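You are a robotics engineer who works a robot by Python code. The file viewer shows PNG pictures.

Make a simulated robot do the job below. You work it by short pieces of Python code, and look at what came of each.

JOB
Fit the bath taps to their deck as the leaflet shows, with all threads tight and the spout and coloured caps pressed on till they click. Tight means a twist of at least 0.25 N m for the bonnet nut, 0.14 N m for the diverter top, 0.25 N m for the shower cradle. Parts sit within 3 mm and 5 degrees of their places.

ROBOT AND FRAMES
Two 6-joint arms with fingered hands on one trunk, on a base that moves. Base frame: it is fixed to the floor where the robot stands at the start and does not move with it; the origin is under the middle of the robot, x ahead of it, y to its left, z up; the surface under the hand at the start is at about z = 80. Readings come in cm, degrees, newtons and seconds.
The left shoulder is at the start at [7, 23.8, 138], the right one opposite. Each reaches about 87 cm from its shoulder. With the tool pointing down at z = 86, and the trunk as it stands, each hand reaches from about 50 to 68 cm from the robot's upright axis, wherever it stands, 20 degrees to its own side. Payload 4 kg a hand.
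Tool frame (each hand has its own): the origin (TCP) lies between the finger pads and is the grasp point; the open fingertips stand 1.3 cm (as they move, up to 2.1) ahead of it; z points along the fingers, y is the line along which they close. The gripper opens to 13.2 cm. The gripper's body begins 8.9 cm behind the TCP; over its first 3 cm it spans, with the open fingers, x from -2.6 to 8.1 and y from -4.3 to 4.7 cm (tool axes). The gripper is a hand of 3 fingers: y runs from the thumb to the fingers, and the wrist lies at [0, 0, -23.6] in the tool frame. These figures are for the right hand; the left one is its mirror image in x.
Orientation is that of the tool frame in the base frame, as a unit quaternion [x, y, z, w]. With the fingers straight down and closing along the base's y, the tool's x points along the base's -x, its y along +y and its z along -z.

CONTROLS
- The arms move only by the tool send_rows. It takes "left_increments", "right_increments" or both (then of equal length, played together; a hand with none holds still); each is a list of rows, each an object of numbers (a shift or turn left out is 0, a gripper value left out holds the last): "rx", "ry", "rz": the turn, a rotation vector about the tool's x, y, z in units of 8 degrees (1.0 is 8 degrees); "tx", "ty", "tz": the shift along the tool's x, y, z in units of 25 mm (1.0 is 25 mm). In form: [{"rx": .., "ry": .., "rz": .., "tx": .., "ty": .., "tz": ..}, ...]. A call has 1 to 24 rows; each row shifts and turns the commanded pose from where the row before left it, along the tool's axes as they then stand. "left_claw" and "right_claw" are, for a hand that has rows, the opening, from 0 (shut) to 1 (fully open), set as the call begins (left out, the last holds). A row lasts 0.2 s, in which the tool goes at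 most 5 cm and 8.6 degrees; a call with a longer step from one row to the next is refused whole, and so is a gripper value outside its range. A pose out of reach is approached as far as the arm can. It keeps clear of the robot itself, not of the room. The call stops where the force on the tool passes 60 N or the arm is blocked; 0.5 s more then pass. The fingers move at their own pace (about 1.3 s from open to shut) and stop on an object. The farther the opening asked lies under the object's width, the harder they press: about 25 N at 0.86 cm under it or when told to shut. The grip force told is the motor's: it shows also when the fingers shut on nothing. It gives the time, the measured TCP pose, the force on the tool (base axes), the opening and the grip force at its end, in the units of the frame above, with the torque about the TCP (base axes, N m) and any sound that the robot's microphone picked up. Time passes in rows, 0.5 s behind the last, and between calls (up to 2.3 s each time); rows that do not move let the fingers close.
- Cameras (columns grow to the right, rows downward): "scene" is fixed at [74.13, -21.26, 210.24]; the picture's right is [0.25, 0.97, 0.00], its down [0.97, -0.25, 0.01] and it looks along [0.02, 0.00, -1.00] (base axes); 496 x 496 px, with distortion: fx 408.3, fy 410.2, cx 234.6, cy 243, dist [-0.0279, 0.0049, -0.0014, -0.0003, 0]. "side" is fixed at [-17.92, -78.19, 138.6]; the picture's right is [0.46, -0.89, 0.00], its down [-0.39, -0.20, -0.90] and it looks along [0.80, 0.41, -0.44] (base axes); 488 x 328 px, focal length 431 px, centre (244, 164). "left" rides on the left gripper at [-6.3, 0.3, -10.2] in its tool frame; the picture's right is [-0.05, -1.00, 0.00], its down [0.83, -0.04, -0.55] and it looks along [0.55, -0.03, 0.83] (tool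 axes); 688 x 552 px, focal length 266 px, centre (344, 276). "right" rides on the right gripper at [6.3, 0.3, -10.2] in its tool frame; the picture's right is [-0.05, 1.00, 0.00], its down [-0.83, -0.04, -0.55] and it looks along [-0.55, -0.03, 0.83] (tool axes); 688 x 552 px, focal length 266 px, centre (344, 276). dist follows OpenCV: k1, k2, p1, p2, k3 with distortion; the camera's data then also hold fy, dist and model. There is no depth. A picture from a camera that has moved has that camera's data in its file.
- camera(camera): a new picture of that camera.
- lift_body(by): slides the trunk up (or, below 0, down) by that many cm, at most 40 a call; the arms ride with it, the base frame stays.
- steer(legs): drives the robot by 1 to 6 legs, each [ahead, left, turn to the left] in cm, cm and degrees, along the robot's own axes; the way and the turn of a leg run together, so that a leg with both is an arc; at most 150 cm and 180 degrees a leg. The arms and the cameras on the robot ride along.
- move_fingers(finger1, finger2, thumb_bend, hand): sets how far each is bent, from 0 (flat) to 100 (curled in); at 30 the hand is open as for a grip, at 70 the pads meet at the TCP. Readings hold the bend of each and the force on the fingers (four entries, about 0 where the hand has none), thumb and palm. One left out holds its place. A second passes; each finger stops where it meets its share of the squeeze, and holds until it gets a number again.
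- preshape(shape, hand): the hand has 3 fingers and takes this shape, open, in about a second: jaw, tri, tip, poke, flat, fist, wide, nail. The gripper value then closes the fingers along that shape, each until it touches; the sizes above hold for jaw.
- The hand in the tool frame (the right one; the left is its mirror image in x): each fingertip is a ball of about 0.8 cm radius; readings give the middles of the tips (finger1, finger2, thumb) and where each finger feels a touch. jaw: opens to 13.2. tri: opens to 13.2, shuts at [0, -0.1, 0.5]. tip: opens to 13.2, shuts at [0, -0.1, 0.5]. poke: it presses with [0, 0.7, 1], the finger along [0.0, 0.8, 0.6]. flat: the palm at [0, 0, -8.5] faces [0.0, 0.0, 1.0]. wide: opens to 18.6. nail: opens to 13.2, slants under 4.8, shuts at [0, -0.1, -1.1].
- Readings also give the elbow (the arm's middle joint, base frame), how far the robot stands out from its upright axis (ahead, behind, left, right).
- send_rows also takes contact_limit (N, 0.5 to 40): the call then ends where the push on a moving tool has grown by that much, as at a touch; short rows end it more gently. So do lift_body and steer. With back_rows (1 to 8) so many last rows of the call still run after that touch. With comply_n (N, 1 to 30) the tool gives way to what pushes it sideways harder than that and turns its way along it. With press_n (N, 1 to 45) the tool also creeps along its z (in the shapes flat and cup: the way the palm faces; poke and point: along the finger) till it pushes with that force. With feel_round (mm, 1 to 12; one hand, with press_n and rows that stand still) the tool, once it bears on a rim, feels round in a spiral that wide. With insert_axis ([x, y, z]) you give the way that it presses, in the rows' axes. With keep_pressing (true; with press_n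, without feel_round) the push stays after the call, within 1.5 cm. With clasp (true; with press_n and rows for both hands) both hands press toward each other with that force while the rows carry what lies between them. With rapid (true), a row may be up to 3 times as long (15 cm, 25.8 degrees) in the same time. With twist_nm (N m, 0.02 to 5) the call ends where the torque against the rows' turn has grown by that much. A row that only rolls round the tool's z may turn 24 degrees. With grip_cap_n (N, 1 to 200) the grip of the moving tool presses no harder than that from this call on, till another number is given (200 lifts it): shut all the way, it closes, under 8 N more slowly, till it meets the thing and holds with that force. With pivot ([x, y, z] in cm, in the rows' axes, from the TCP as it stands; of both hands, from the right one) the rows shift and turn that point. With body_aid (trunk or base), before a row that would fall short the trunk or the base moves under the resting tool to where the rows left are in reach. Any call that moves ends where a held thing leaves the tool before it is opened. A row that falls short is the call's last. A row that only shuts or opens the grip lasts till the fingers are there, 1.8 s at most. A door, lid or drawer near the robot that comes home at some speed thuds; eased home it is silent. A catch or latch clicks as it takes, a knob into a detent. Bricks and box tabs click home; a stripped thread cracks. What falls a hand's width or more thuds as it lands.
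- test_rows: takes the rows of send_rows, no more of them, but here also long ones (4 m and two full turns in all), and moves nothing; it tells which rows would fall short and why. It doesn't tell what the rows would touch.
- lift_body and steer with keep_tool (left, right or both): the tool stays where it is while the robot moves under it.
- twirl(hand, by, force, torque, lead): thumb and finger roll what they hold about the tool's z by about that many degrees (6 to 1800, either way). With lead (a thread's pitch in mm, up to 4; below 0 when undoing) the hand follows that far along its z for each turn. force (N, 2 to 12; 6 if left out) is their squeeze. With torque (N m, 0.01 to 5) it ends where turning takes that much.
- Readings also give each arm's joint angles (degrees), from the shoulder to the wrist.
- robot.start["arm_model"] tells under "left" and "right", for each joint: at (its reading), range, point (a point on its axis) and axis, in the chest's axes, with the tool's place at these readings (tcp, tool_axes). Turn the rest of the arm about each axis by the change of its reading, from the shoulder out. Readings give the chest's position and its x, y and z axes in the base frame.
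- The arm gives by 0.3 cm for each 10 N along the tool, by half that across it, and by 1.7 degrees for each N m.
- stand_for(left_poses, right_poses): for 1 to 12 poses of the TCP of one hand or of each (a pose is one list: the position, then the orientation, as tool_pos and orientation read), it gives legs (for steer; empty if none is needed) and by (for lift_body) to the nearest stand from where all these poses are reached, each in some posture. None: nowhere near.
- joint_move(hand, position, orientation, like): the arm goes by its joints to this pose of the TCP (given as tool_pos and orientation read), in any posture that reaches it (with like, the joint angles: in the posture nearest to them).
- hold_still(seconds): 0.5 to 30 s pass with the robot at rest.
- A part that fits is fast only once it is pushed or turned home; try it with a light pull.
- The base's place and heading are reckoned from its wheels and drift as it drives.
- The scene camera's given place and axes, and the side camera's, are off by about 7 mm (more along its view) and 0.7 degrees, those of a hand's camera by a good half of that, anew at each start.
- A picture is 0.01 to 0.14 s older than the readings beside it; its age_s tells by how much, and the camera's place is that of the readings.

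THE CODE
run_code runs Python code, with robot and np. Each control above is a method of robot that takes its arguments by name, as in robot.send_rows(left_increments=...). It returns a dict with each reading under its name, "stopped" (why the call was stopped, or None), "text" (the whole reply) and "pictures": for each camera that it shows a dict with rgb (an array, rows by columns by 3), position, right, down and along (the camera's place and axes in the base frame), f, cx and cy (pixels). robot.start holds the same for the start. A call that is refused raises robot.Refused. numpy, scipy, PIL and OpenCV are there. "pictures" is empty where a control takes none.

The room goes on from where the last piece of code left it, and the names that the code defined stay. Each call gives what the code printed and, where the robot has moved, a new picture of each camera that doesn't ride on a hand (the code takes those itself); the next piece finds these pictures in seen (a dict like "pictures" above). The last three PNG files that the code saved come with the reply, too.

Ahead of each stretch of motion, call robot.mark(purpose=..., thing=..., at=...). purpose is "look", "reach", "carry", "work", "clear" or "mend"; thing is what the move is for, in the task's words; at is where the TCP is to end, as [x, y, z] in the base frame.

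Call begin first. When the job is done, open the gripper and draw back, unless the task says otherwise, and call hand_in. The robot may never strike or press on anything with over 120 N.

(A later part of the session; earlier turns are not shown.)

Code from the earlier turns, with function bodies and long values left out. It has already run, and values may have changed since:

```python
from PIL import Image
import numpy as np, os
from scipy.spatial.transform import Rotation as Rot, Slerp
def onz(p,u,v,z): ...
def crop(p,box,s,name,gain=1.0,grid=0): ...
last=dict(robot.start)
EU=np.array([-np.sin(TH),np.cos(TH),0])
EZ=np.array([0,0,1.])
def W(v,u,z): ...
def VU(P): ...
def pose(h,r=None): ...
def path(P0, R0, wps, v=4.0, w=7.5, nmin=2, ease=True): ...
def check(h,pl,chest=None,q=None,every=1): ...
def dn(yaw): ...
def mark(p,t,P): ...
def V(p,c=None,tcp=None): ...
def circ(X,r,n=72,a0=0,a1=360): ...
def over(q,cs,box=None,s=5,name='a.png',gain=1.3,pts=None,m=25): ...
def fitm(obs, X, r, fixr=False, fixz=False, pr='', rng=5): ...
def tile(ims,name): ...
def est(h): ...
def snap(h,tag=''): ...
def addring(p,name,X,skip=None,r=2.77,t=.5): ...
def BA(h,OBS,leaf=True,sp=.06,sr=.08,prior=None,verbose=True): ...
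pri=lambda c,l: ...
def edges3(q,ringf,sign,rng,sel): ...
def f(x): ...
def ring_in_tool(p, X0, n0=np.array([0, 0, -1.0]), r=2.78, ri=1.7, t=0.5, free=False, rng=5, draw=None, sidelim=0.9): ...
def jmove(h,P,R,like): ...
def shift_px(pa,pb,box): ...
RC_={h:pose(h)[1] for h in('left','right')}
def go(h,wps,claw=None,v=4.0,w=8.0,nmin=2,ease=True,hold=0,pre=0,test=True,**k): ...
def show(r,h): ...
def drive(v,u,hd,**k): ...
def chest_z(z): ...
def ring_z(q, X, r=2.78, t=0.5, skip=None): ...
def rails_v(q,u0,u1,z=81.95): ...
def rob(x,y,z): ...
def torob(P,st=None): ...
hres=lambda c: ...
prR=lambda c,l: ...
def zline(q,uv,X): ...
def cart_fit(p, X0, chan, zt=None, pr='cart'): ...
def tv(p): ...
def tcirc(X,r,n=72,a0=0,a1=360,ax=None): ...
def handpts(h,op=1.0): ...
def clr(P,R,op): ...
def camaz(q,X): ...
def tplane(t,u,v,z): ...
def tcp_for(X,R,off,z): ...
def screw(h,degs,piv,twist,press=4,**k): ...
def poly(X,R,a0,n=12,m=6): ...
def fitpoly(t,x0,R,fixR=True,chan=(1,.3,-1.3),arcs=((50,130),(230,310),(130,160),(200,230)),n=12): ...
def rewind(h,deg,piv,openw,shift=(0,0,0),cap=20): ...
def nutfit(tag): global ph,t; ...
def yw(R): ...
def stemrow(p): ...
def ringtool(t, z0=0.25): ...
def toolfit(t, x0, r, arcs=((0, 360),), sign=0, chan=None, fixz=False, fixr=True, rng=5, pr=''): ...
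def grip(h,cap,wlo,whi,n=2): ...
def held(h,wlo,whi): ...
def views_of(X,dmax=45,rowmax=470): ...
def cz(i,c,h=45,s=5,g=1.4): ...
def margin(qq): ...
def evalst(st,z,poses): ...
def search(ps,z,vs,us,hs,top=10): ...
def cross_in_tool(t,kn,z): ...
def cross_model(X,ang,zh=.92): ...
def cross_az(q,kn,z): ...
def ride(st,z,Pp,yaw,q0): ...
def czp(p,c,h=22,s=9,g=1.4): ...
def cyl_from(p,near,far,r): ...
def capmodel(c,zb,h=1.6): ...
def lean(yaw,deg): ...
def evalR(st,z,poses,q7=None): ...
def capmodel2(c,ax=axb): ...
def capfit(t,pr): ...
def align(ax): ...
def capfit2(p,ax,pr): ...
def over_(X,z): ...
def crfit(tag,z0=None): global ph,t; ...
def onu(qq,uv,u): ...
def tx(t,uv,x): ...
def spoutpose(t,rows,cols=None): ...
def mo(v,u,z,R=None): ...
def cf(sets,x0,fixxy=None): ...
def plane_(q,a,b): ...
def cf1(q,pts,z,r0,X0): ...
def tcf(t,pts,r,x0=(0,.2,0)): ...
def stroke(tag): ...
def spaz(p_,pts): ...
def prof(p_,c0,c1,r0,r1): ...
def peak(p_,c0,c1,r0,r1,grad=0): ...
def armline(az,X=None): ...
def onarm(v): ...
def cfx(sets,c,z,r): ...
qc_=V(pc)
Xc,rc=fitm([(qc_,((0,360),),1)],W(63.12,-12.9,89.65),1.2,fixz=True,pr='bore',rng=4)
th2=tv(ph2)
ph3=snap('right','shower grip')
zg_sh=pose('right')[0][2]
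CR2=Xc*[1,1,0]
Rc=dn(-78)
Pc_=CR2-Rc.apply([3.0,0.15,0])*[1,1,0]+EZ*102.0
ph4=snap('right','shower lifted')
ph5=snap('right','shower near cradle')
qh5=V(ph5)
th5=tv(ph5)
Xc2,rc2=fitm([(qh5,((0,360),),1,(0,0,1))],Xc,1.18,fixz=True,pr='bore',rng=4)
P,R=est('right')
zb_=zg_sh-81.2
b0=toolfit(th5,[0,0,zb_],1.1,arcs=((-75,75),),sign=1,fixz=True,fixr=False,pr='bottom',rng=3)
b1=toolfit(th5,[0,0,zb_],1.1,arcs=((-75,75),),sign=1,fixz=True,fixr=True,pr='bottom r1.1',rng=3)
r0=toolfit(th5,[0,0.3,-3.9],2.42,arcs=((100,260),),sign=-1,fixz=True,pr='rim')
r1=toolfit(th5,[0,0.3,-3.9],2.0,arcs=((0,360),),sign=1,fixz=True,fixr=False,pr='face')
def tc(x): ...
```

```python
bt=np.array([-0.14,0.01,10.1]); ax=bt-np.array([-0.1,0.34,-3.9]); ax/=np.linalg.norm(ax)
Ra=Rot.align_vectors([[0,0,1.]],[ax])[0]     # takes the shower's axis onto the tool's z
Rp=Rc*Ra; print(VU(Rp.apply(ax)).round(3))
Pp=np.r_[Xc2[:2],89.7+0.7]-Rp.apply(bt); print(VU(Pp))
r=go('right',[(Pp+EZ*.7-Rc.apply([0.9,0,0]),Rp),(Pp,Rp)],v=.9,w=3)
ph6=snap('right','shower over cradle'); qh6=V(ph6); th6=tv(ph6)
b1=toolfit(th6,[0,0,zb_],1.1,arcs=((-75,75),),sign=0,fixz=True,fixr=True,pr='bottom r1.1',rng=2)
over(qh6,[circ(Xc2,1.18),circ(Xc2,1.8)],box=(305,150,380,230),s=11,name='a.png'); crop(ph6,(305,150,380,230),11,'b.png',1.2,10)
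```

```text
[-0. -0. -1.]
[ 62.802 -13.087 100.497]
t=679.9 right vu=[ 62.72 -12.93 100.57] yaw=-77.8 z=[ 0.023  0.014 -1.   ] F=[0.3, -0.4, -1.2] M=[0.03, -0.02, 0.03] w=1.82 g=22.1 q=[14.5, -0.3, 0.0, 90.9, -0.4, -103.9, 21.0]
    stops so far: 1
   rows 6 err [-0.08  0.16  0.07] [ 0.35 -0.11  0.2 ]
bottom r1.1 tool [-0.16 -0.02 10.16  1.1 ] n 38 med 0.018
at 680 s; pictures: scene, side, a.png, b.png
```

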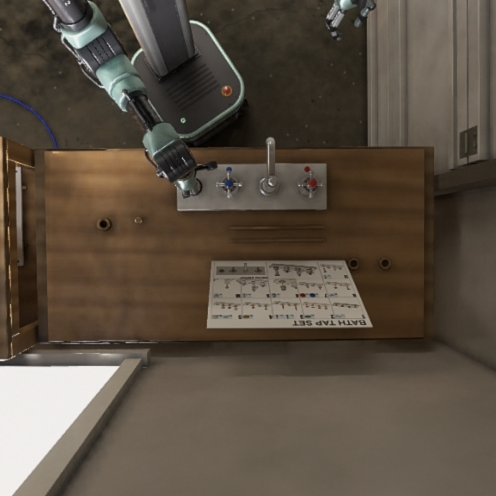

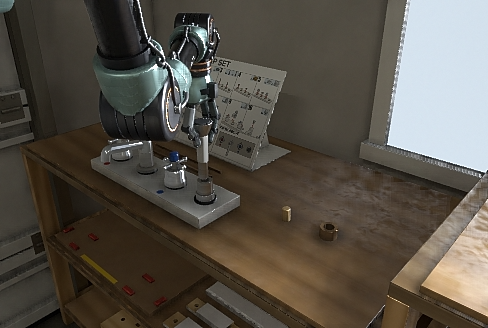

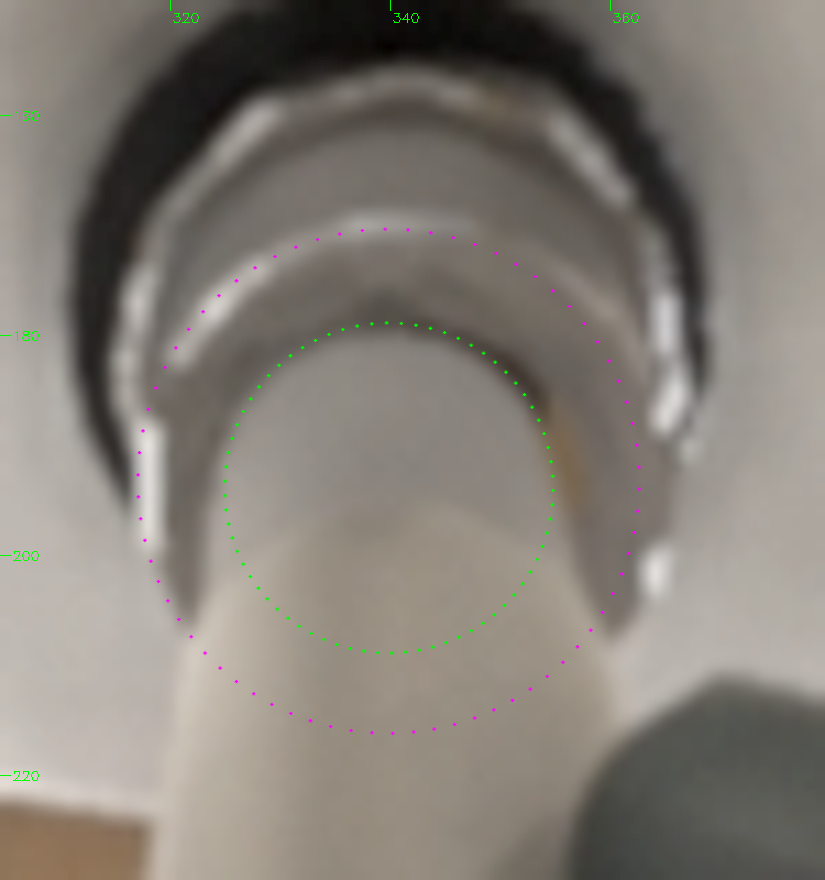

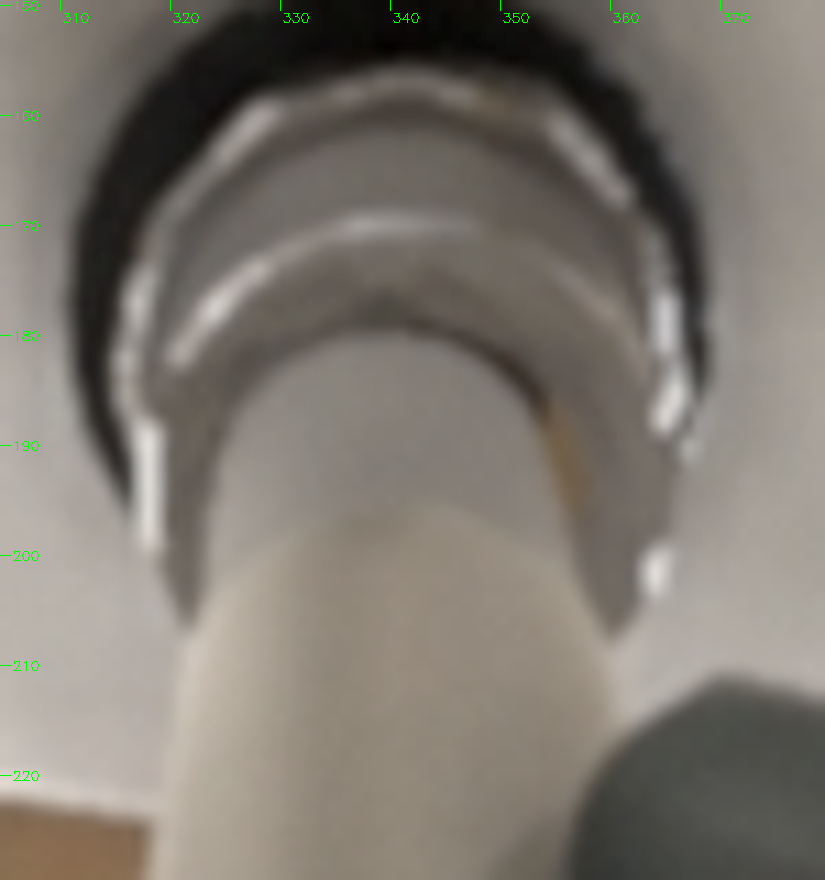

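```python
P,R=est('right')
# outer radius from the earlier full view
Xo,ro=fitm([(qh5,((200,330),),1)],Xc2,1.85,fixz=True,pr='outer (prev)',rng=3)
pts=[(317.2,190),(317.3,198),(320,181.5),(324,176.6),(328.5,173),(338,169.3),(345,169.4),(355,173.3),(360,177.3),(366,192),(365.3,202),(320,204.5)]
Xo2=cf1(qh6,pts,89.7,1.9,Xc2)
Xo3=cf1(qh6,pts,89.9,1.9,Xc2)
Bw=P+R.apply([-0.16,-0.02,10.16]); print('bottom',VU(Bw).round(2)); Bw2=P+R.apply([-0.07,-0.02,9.8]); print(VU(Bw2).round(2))
print('need',R.inv().apply((Xo2-Bw)*[1,1,0]).round(2),R.inv().apply((Xo3-Bw)*[1,1,0]).round(2),R.inv().apply((Xo2-Bw2)*[1,1,0]).round(2))
crop(seen['side'],(185,110,230,210),9,'a.png',1.4,10)
```

```text
outer (prev) vu [ 62.96 -12.8   89.65] r 2.206 inl 32 / 32 rms 0.029
[ 63.22 -13.16  89.7 ] 1.94 0.04
[ 63.2  -13.11  89.9 ] 1.92 0.04
bottom [ 63.   -12.98  90.34]
[ 62.97 -12.89  90.7 ]
need [-0.23  0.17  0.  ] [-0.17  0.17  0.  ] [-0.32  0.18  0.  ]
at 680 s; pictures: a.png
```

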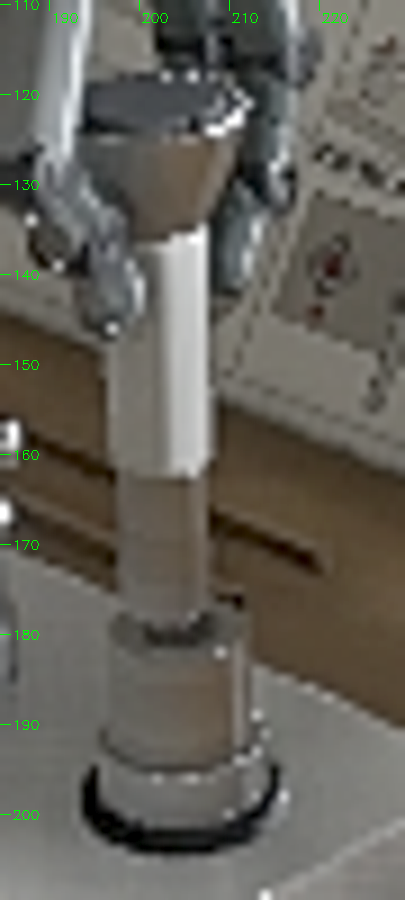

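```python
P,R=est('right'); Rk_=RC_['right']
Pn=P+R.apply([-0.26,0.18,0])*[1,1,0]-EZ*.4
r=go('right',[(Pn,Rk_)],v=.3,contact_limit=3)
ph7=snap('right','shower over cradle 2'); qh7=V(ph7); th7=tv(ph7)
tile([crop(ph7,(305,150,380,230),11,None,1.2,10)],'b.png'); crop(seen['side'],(185,110,230,210),9,'a.png',1.4,10)
```

```text
t=681.6 right vu=[ 62.97 -13.09  99.95] yaw=-77.8 z=[ 0.022  0.012 -1.   ] F=[-0.5, -0.1, -1.9] M=[-0.03, 0.01, 0.01] w=1.82 g=21.9 q=[14.6, 0.3, 0.0, 90.2, 0.2, -103.3, 21.0]
    stops so far: 1
   rows 3 err [-0.02  0.08 -0.15] [0.16 0.   0.14]
at 682 s; pictures: scene, side, b.png, a.png
```

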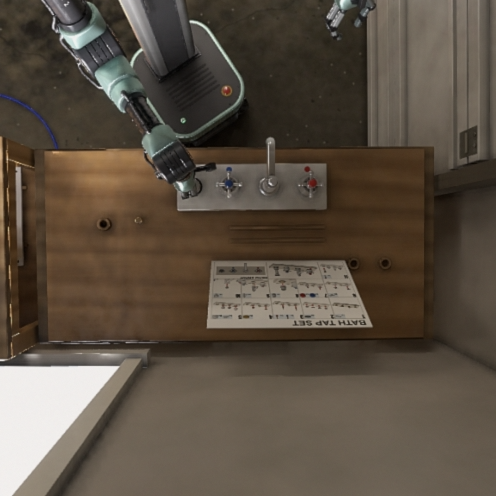

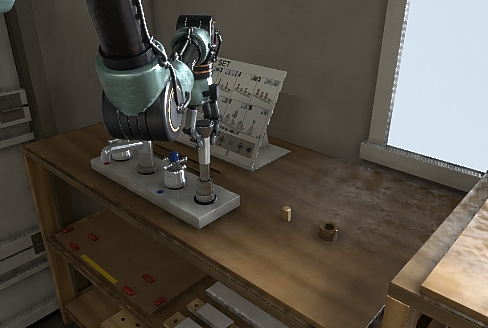

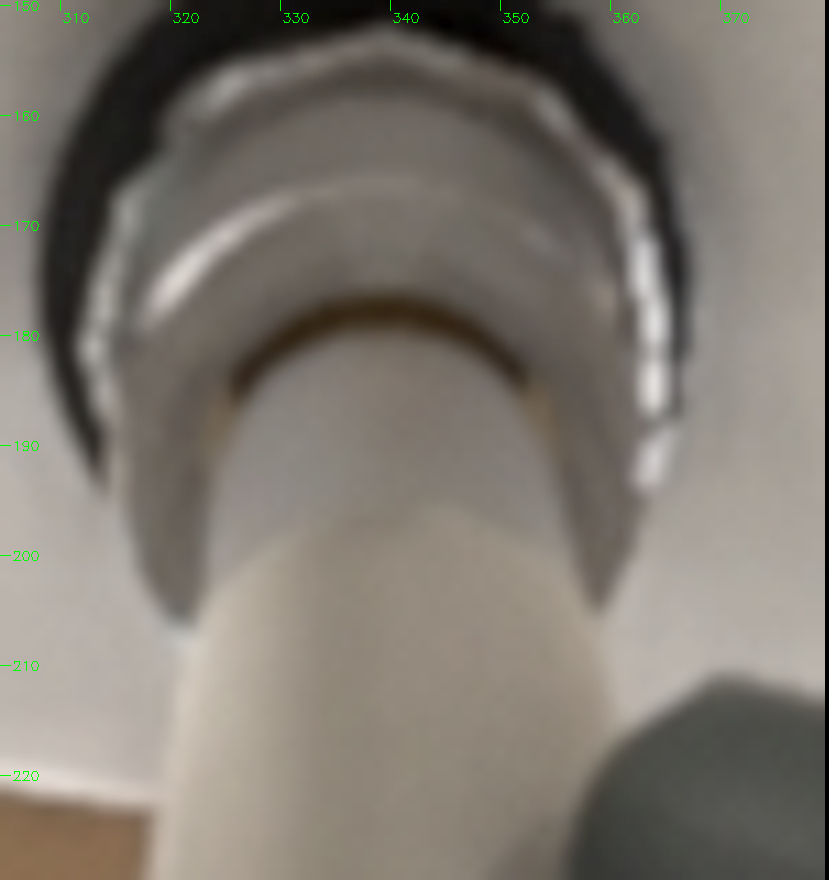

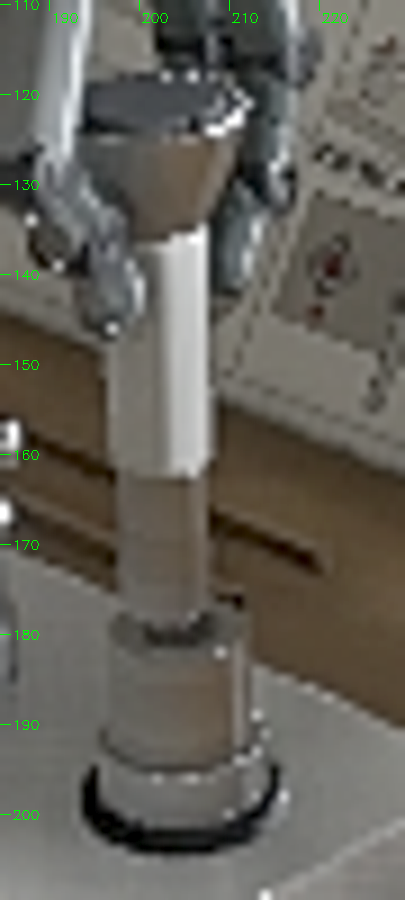

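```python
P,R=est('right'); Rk_=RC_['right']
Pn=P+R.apply([0.06,0,0])*[1,1,0]
r=go('right',[(Pn-EZ*.15,Rk_),(Pn*[1,1,0]+EZ*95.6,Rk_)],v=.25,ease=False,contact_limit=5)
ph8=snap('right','shower in cradle'); sd=snap('side','shower in cradle')
crop(ph8,(270,140,420,300),5,'b.png',1.2,10); crop(sd,(180,110,235,210),9,'a.png',1.4,10)
```

```text
t=685.6 right vu=[ 62.86 -13.07  96.5 ] yaw=-78.0 z=[ 0.025  0.01  -1.   ] F=[-0.8, 0.6, -0.8] M=[0.02, 0.07, -0.03] w=1.79 g=21.8 q=[14.0, 0.0, 0.0, 84.5, -0.3, -96.9, 21.0]
    stops so far: 1 | stopped in row 18 (right hand): the force on the tool changed by as much as was asked; the commanded pose now lies on the row's line, as far along as the tool got
   rows 18 err [-0.15  0.05  0.9 ] [ 0.   -0.15 -0.02]
at 686 s; pictures: scene, side, b.png, a.png
```

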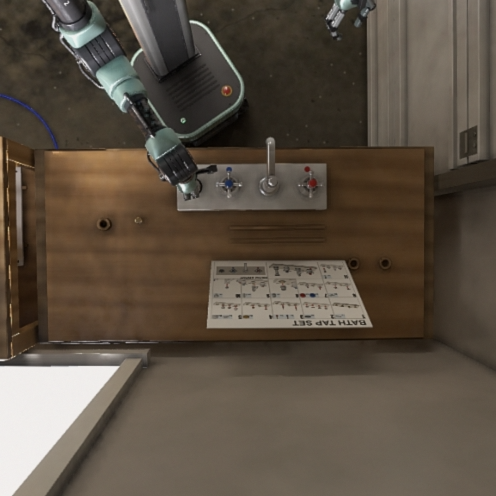

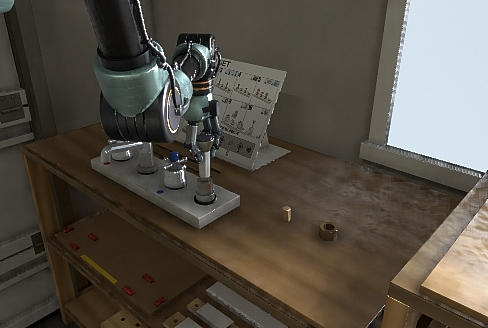

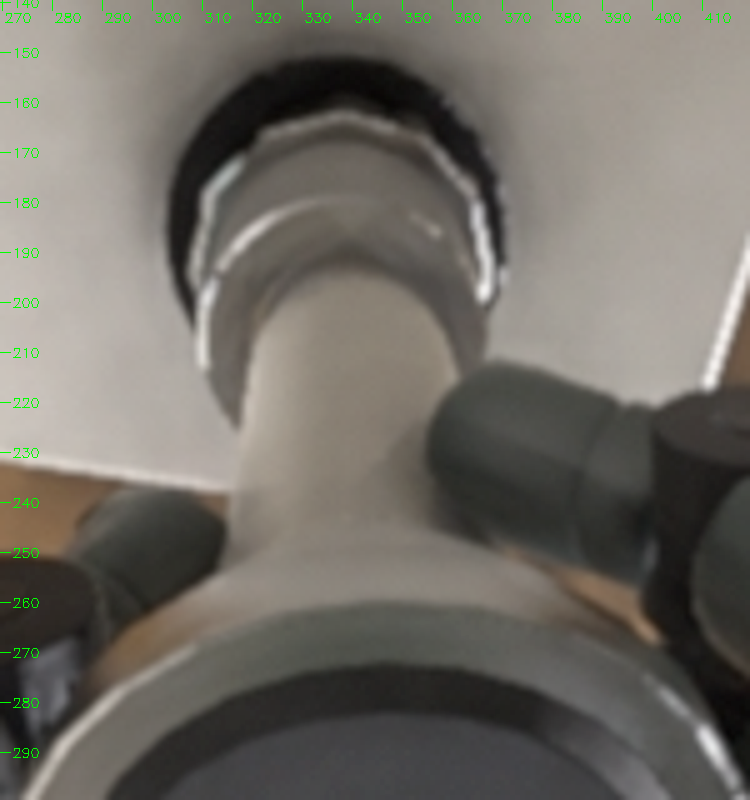

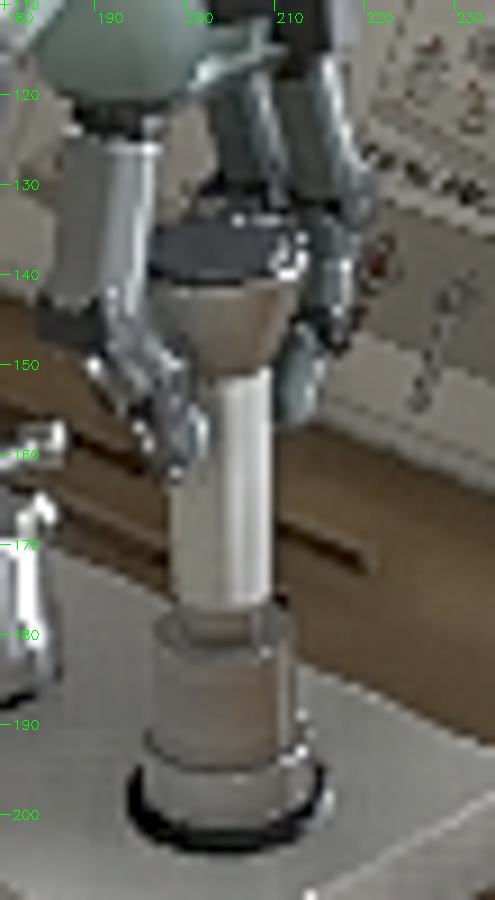

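```python
P,R=est('right'); Rk_=RC_['right']
Pe=W(56,-33,104.5)
wps=[(P+EZ*4,Rk_),(P+EZ*7.6+EU*-.3,dn(-78)),(W(60.5,-20,104.8),dn(-78)),(Pe,dn(-75))]
pl=path(P,Rk_,wps,3,6); check('right',pl,every=2); print([VU(a).round(1).tolist() for a,b in pl])
```

```text
0 [ 57.5 -28.5  97.8] [ 15.   0.   0.  86.   0. -99.  21.] err 0.0 elb [ 27. -39. 119.] wr [ 57. -29. 121.]
2 [ 57.5 -28.7 103.6] [  17.    1.    0.   93.    1. -110.   21.] err 0.0 elb [ 28. -38. 119.] wr [ 57. -29. 127.]
4 [ 54.6 -33.  104.8] [  11.    8.    0.  103.    8. -114.   23.] err 0.0 elb [ 26. -43. 118.] wr [ 55. -33. 128.]
6 [ 51.4 -37.8 104.8] [   2.   18.    0.  112.   20. -113.   27.] err 0.0 elb [ 24. -50. 119.] wr [ 51. -38. 128.]
8 [ 48.2 -42.5 104.7] [  -7.   32.    0.  118.   34. -106.   34.] err 0.0 elb [ 22. -58. 122.] wr [ 48. -43. 128.]
10 [ 45.8 -46.1 104.5] [-17.  47.   0. 122.  45. -95.  41.] err 0.0 elb [ 21. -65. 127.] wr [ 46. -46. 128.]
[[62.9, -13.0, 97.8], [62.9, -13.0, 100.7], [62.9, -13.2, 103.6], [62.1, -15.5, 104.6], [61.2, -18.2, 104.8], [60.2, -20.9, 104.8], [59.3, -23.6, 104.8], [58.3, -26.3, 104.8], [57.4, -29.0, 104.7], [56.5, -31.7, 104.6], [56.0, -33.0, 104.5]]
at 686 s; pictures: none, as the robot has not moved
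```

```python
Pe=W(57.5,-29,104.7)
wps=[(P+EZ*4,Rk_),(P+EZ*7.7+EU*-.2,dn(-78)),(W(60.8,-20,104.8),dn(-78)),(Pe,dn(-76))]
mark('clear','hand shower',Pe)
r=go('right',wps,claw=8.0/13.2,pre=4,v=2.4,w=6)
pf=snap('right','final'); Image.fromarray(pf['rgb']).save('a.png')
s1=snap('scene','final'); s2=snap('side','final')
crop(s1,(170,125,340,225),7,'b.png',1.2,10); crop(s2,(85,105,250,235),7,'c.png',1.3,10)
```

```text
t=690.3 right vu=[ 57.59 -29.17 104.78] yaw=-76.2 z=[ 0.004 -0.    -1.   ] F=[0.6, 0.5, 0.4] M=[-0.02, -0.02, -0.03] w=7.97 g=0.0 q=[-7.5, 32.8, 0.0, 118.8, 33.8, -106.4, 35.0]
    stops so far: 1
   rows 16 err [ 0.09 -0.17  0.08] [-0.08 -0.24 -0.18]
at 690 s; pictures: scene, side, a.png, b.png, c.png
```

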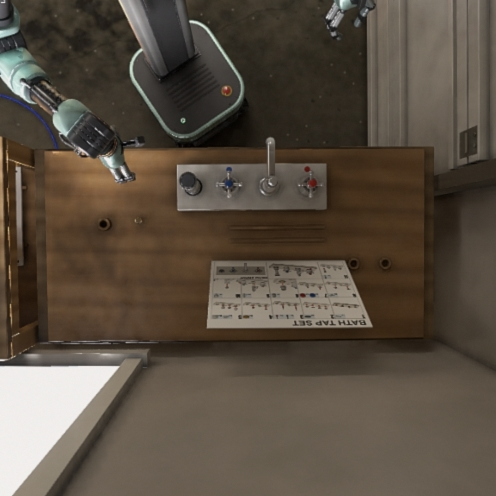

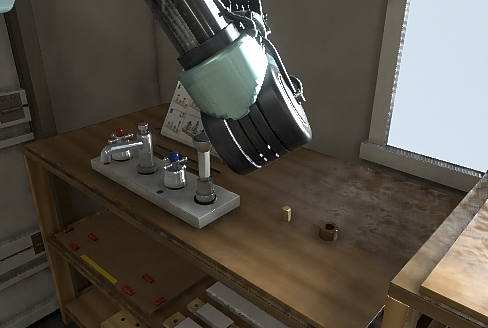

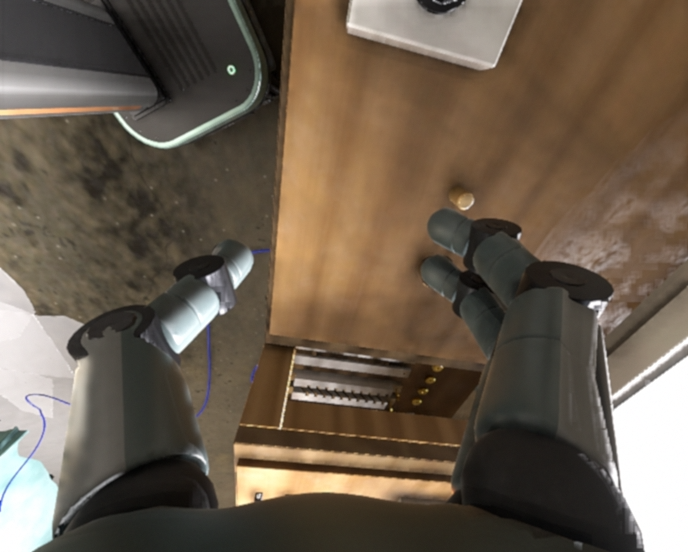

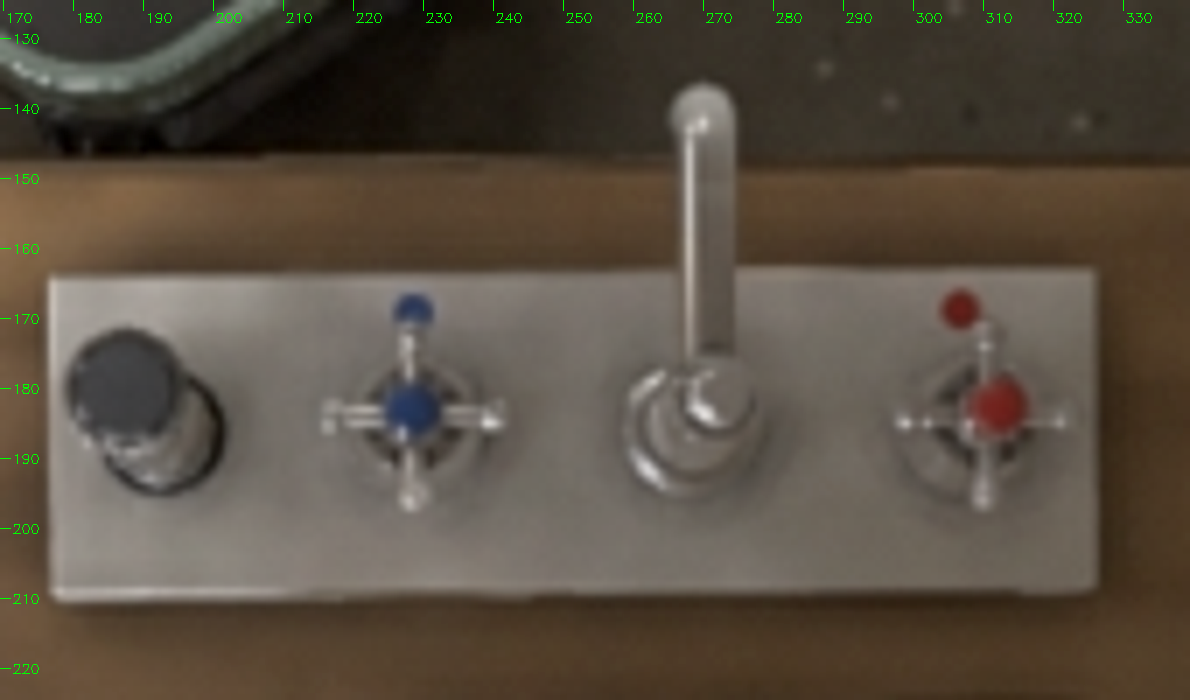

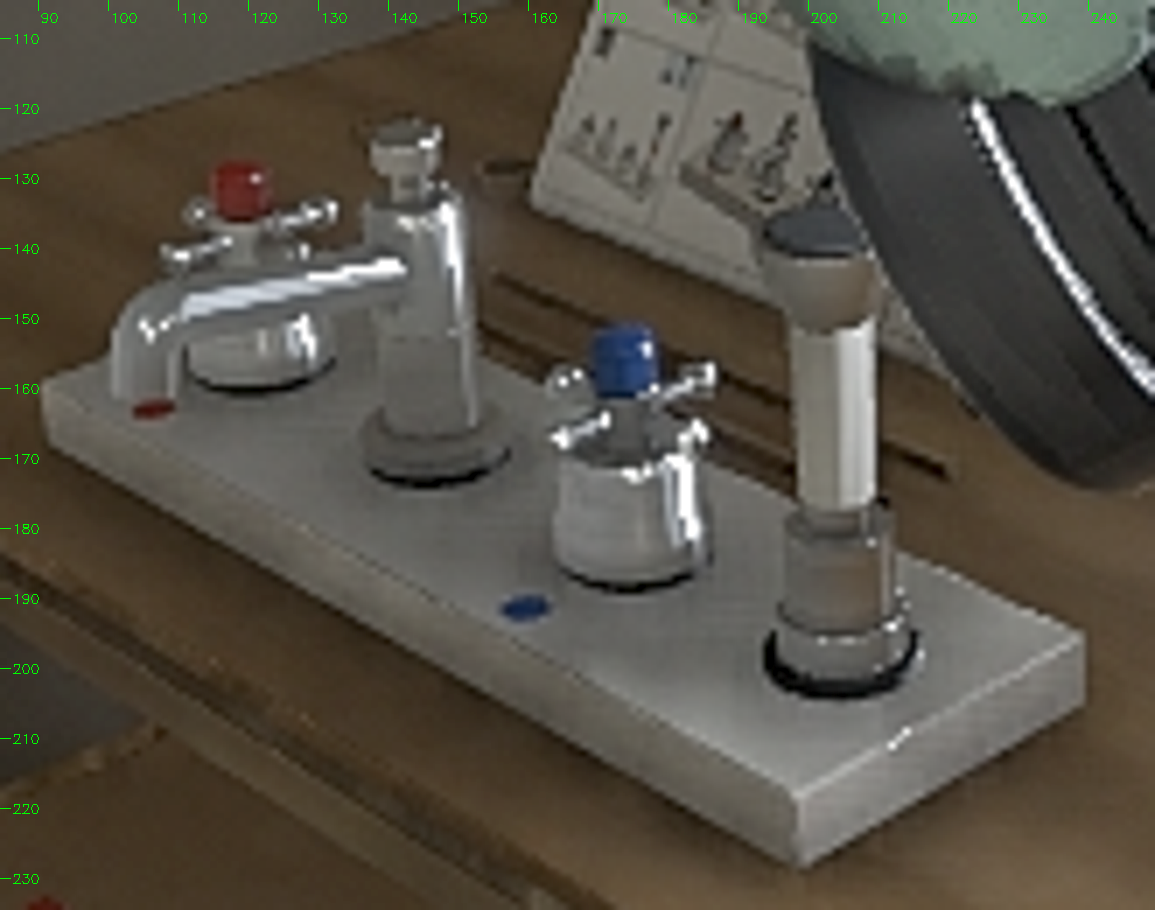

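```python
h_=onz(s1,187.4,179.3,100.6); b_=onz(s1,192.4,186.2,84.6); print('head',VU(h_).round(2),'base',VU(b_).round(2),'lean',np.degrees(np.arctan(np.linalg.norm((h_-b_)[:2])/14.2)).round(1))
a_=onz(s1,270,141,94.0); k_=onz(s1,272.3,180.6,97.9); d=VU(a_-k_); print('nozzle azimuth',np.degrees(np.arctan2(d[1],d[0])).round(1))
d=VU(onz(s1,326,163,84.4)-onz(s1,177,164,84.4)); print('deck normal',(np.degrees(np.arctan2(d[1],d[0]))+90).round(1))
s0=robot.start['pictures']['scene']
tile([crop(s0,(0,100,496,380),1.6,None,1.3),crop(s1,(0,100,496,380),1.6,None,1.3)],'a.png')
print(last['left_gripper_width'],last['right_gripper_width'],last['left_contact_force'],last['right_contact_force'])
```

```text
head [ 61.75 -14.   100.6 ] base [ 61.61 -14.24  84.6 ] lean 1.1
nozzle azimuth -178.6
deck normal 180.5
4.07 7.97 [0.1, -0.5, -0.5] [0.6, 0.5, 0.4]
at 690 s; pictures: a.png
```

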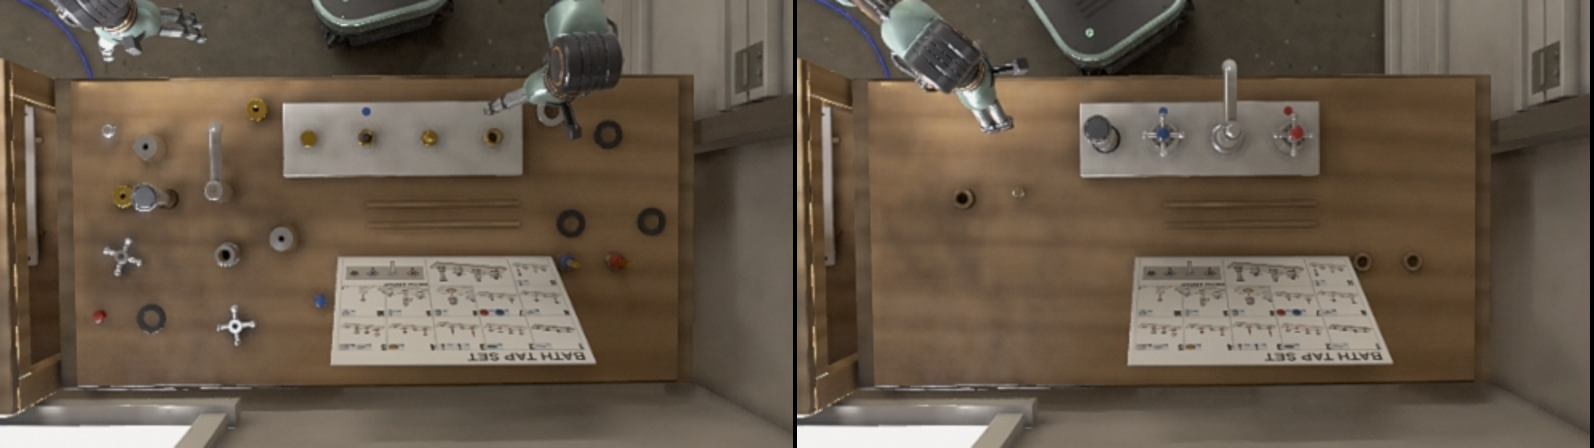

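Request:
hand_in()

```text
Handed in.
```

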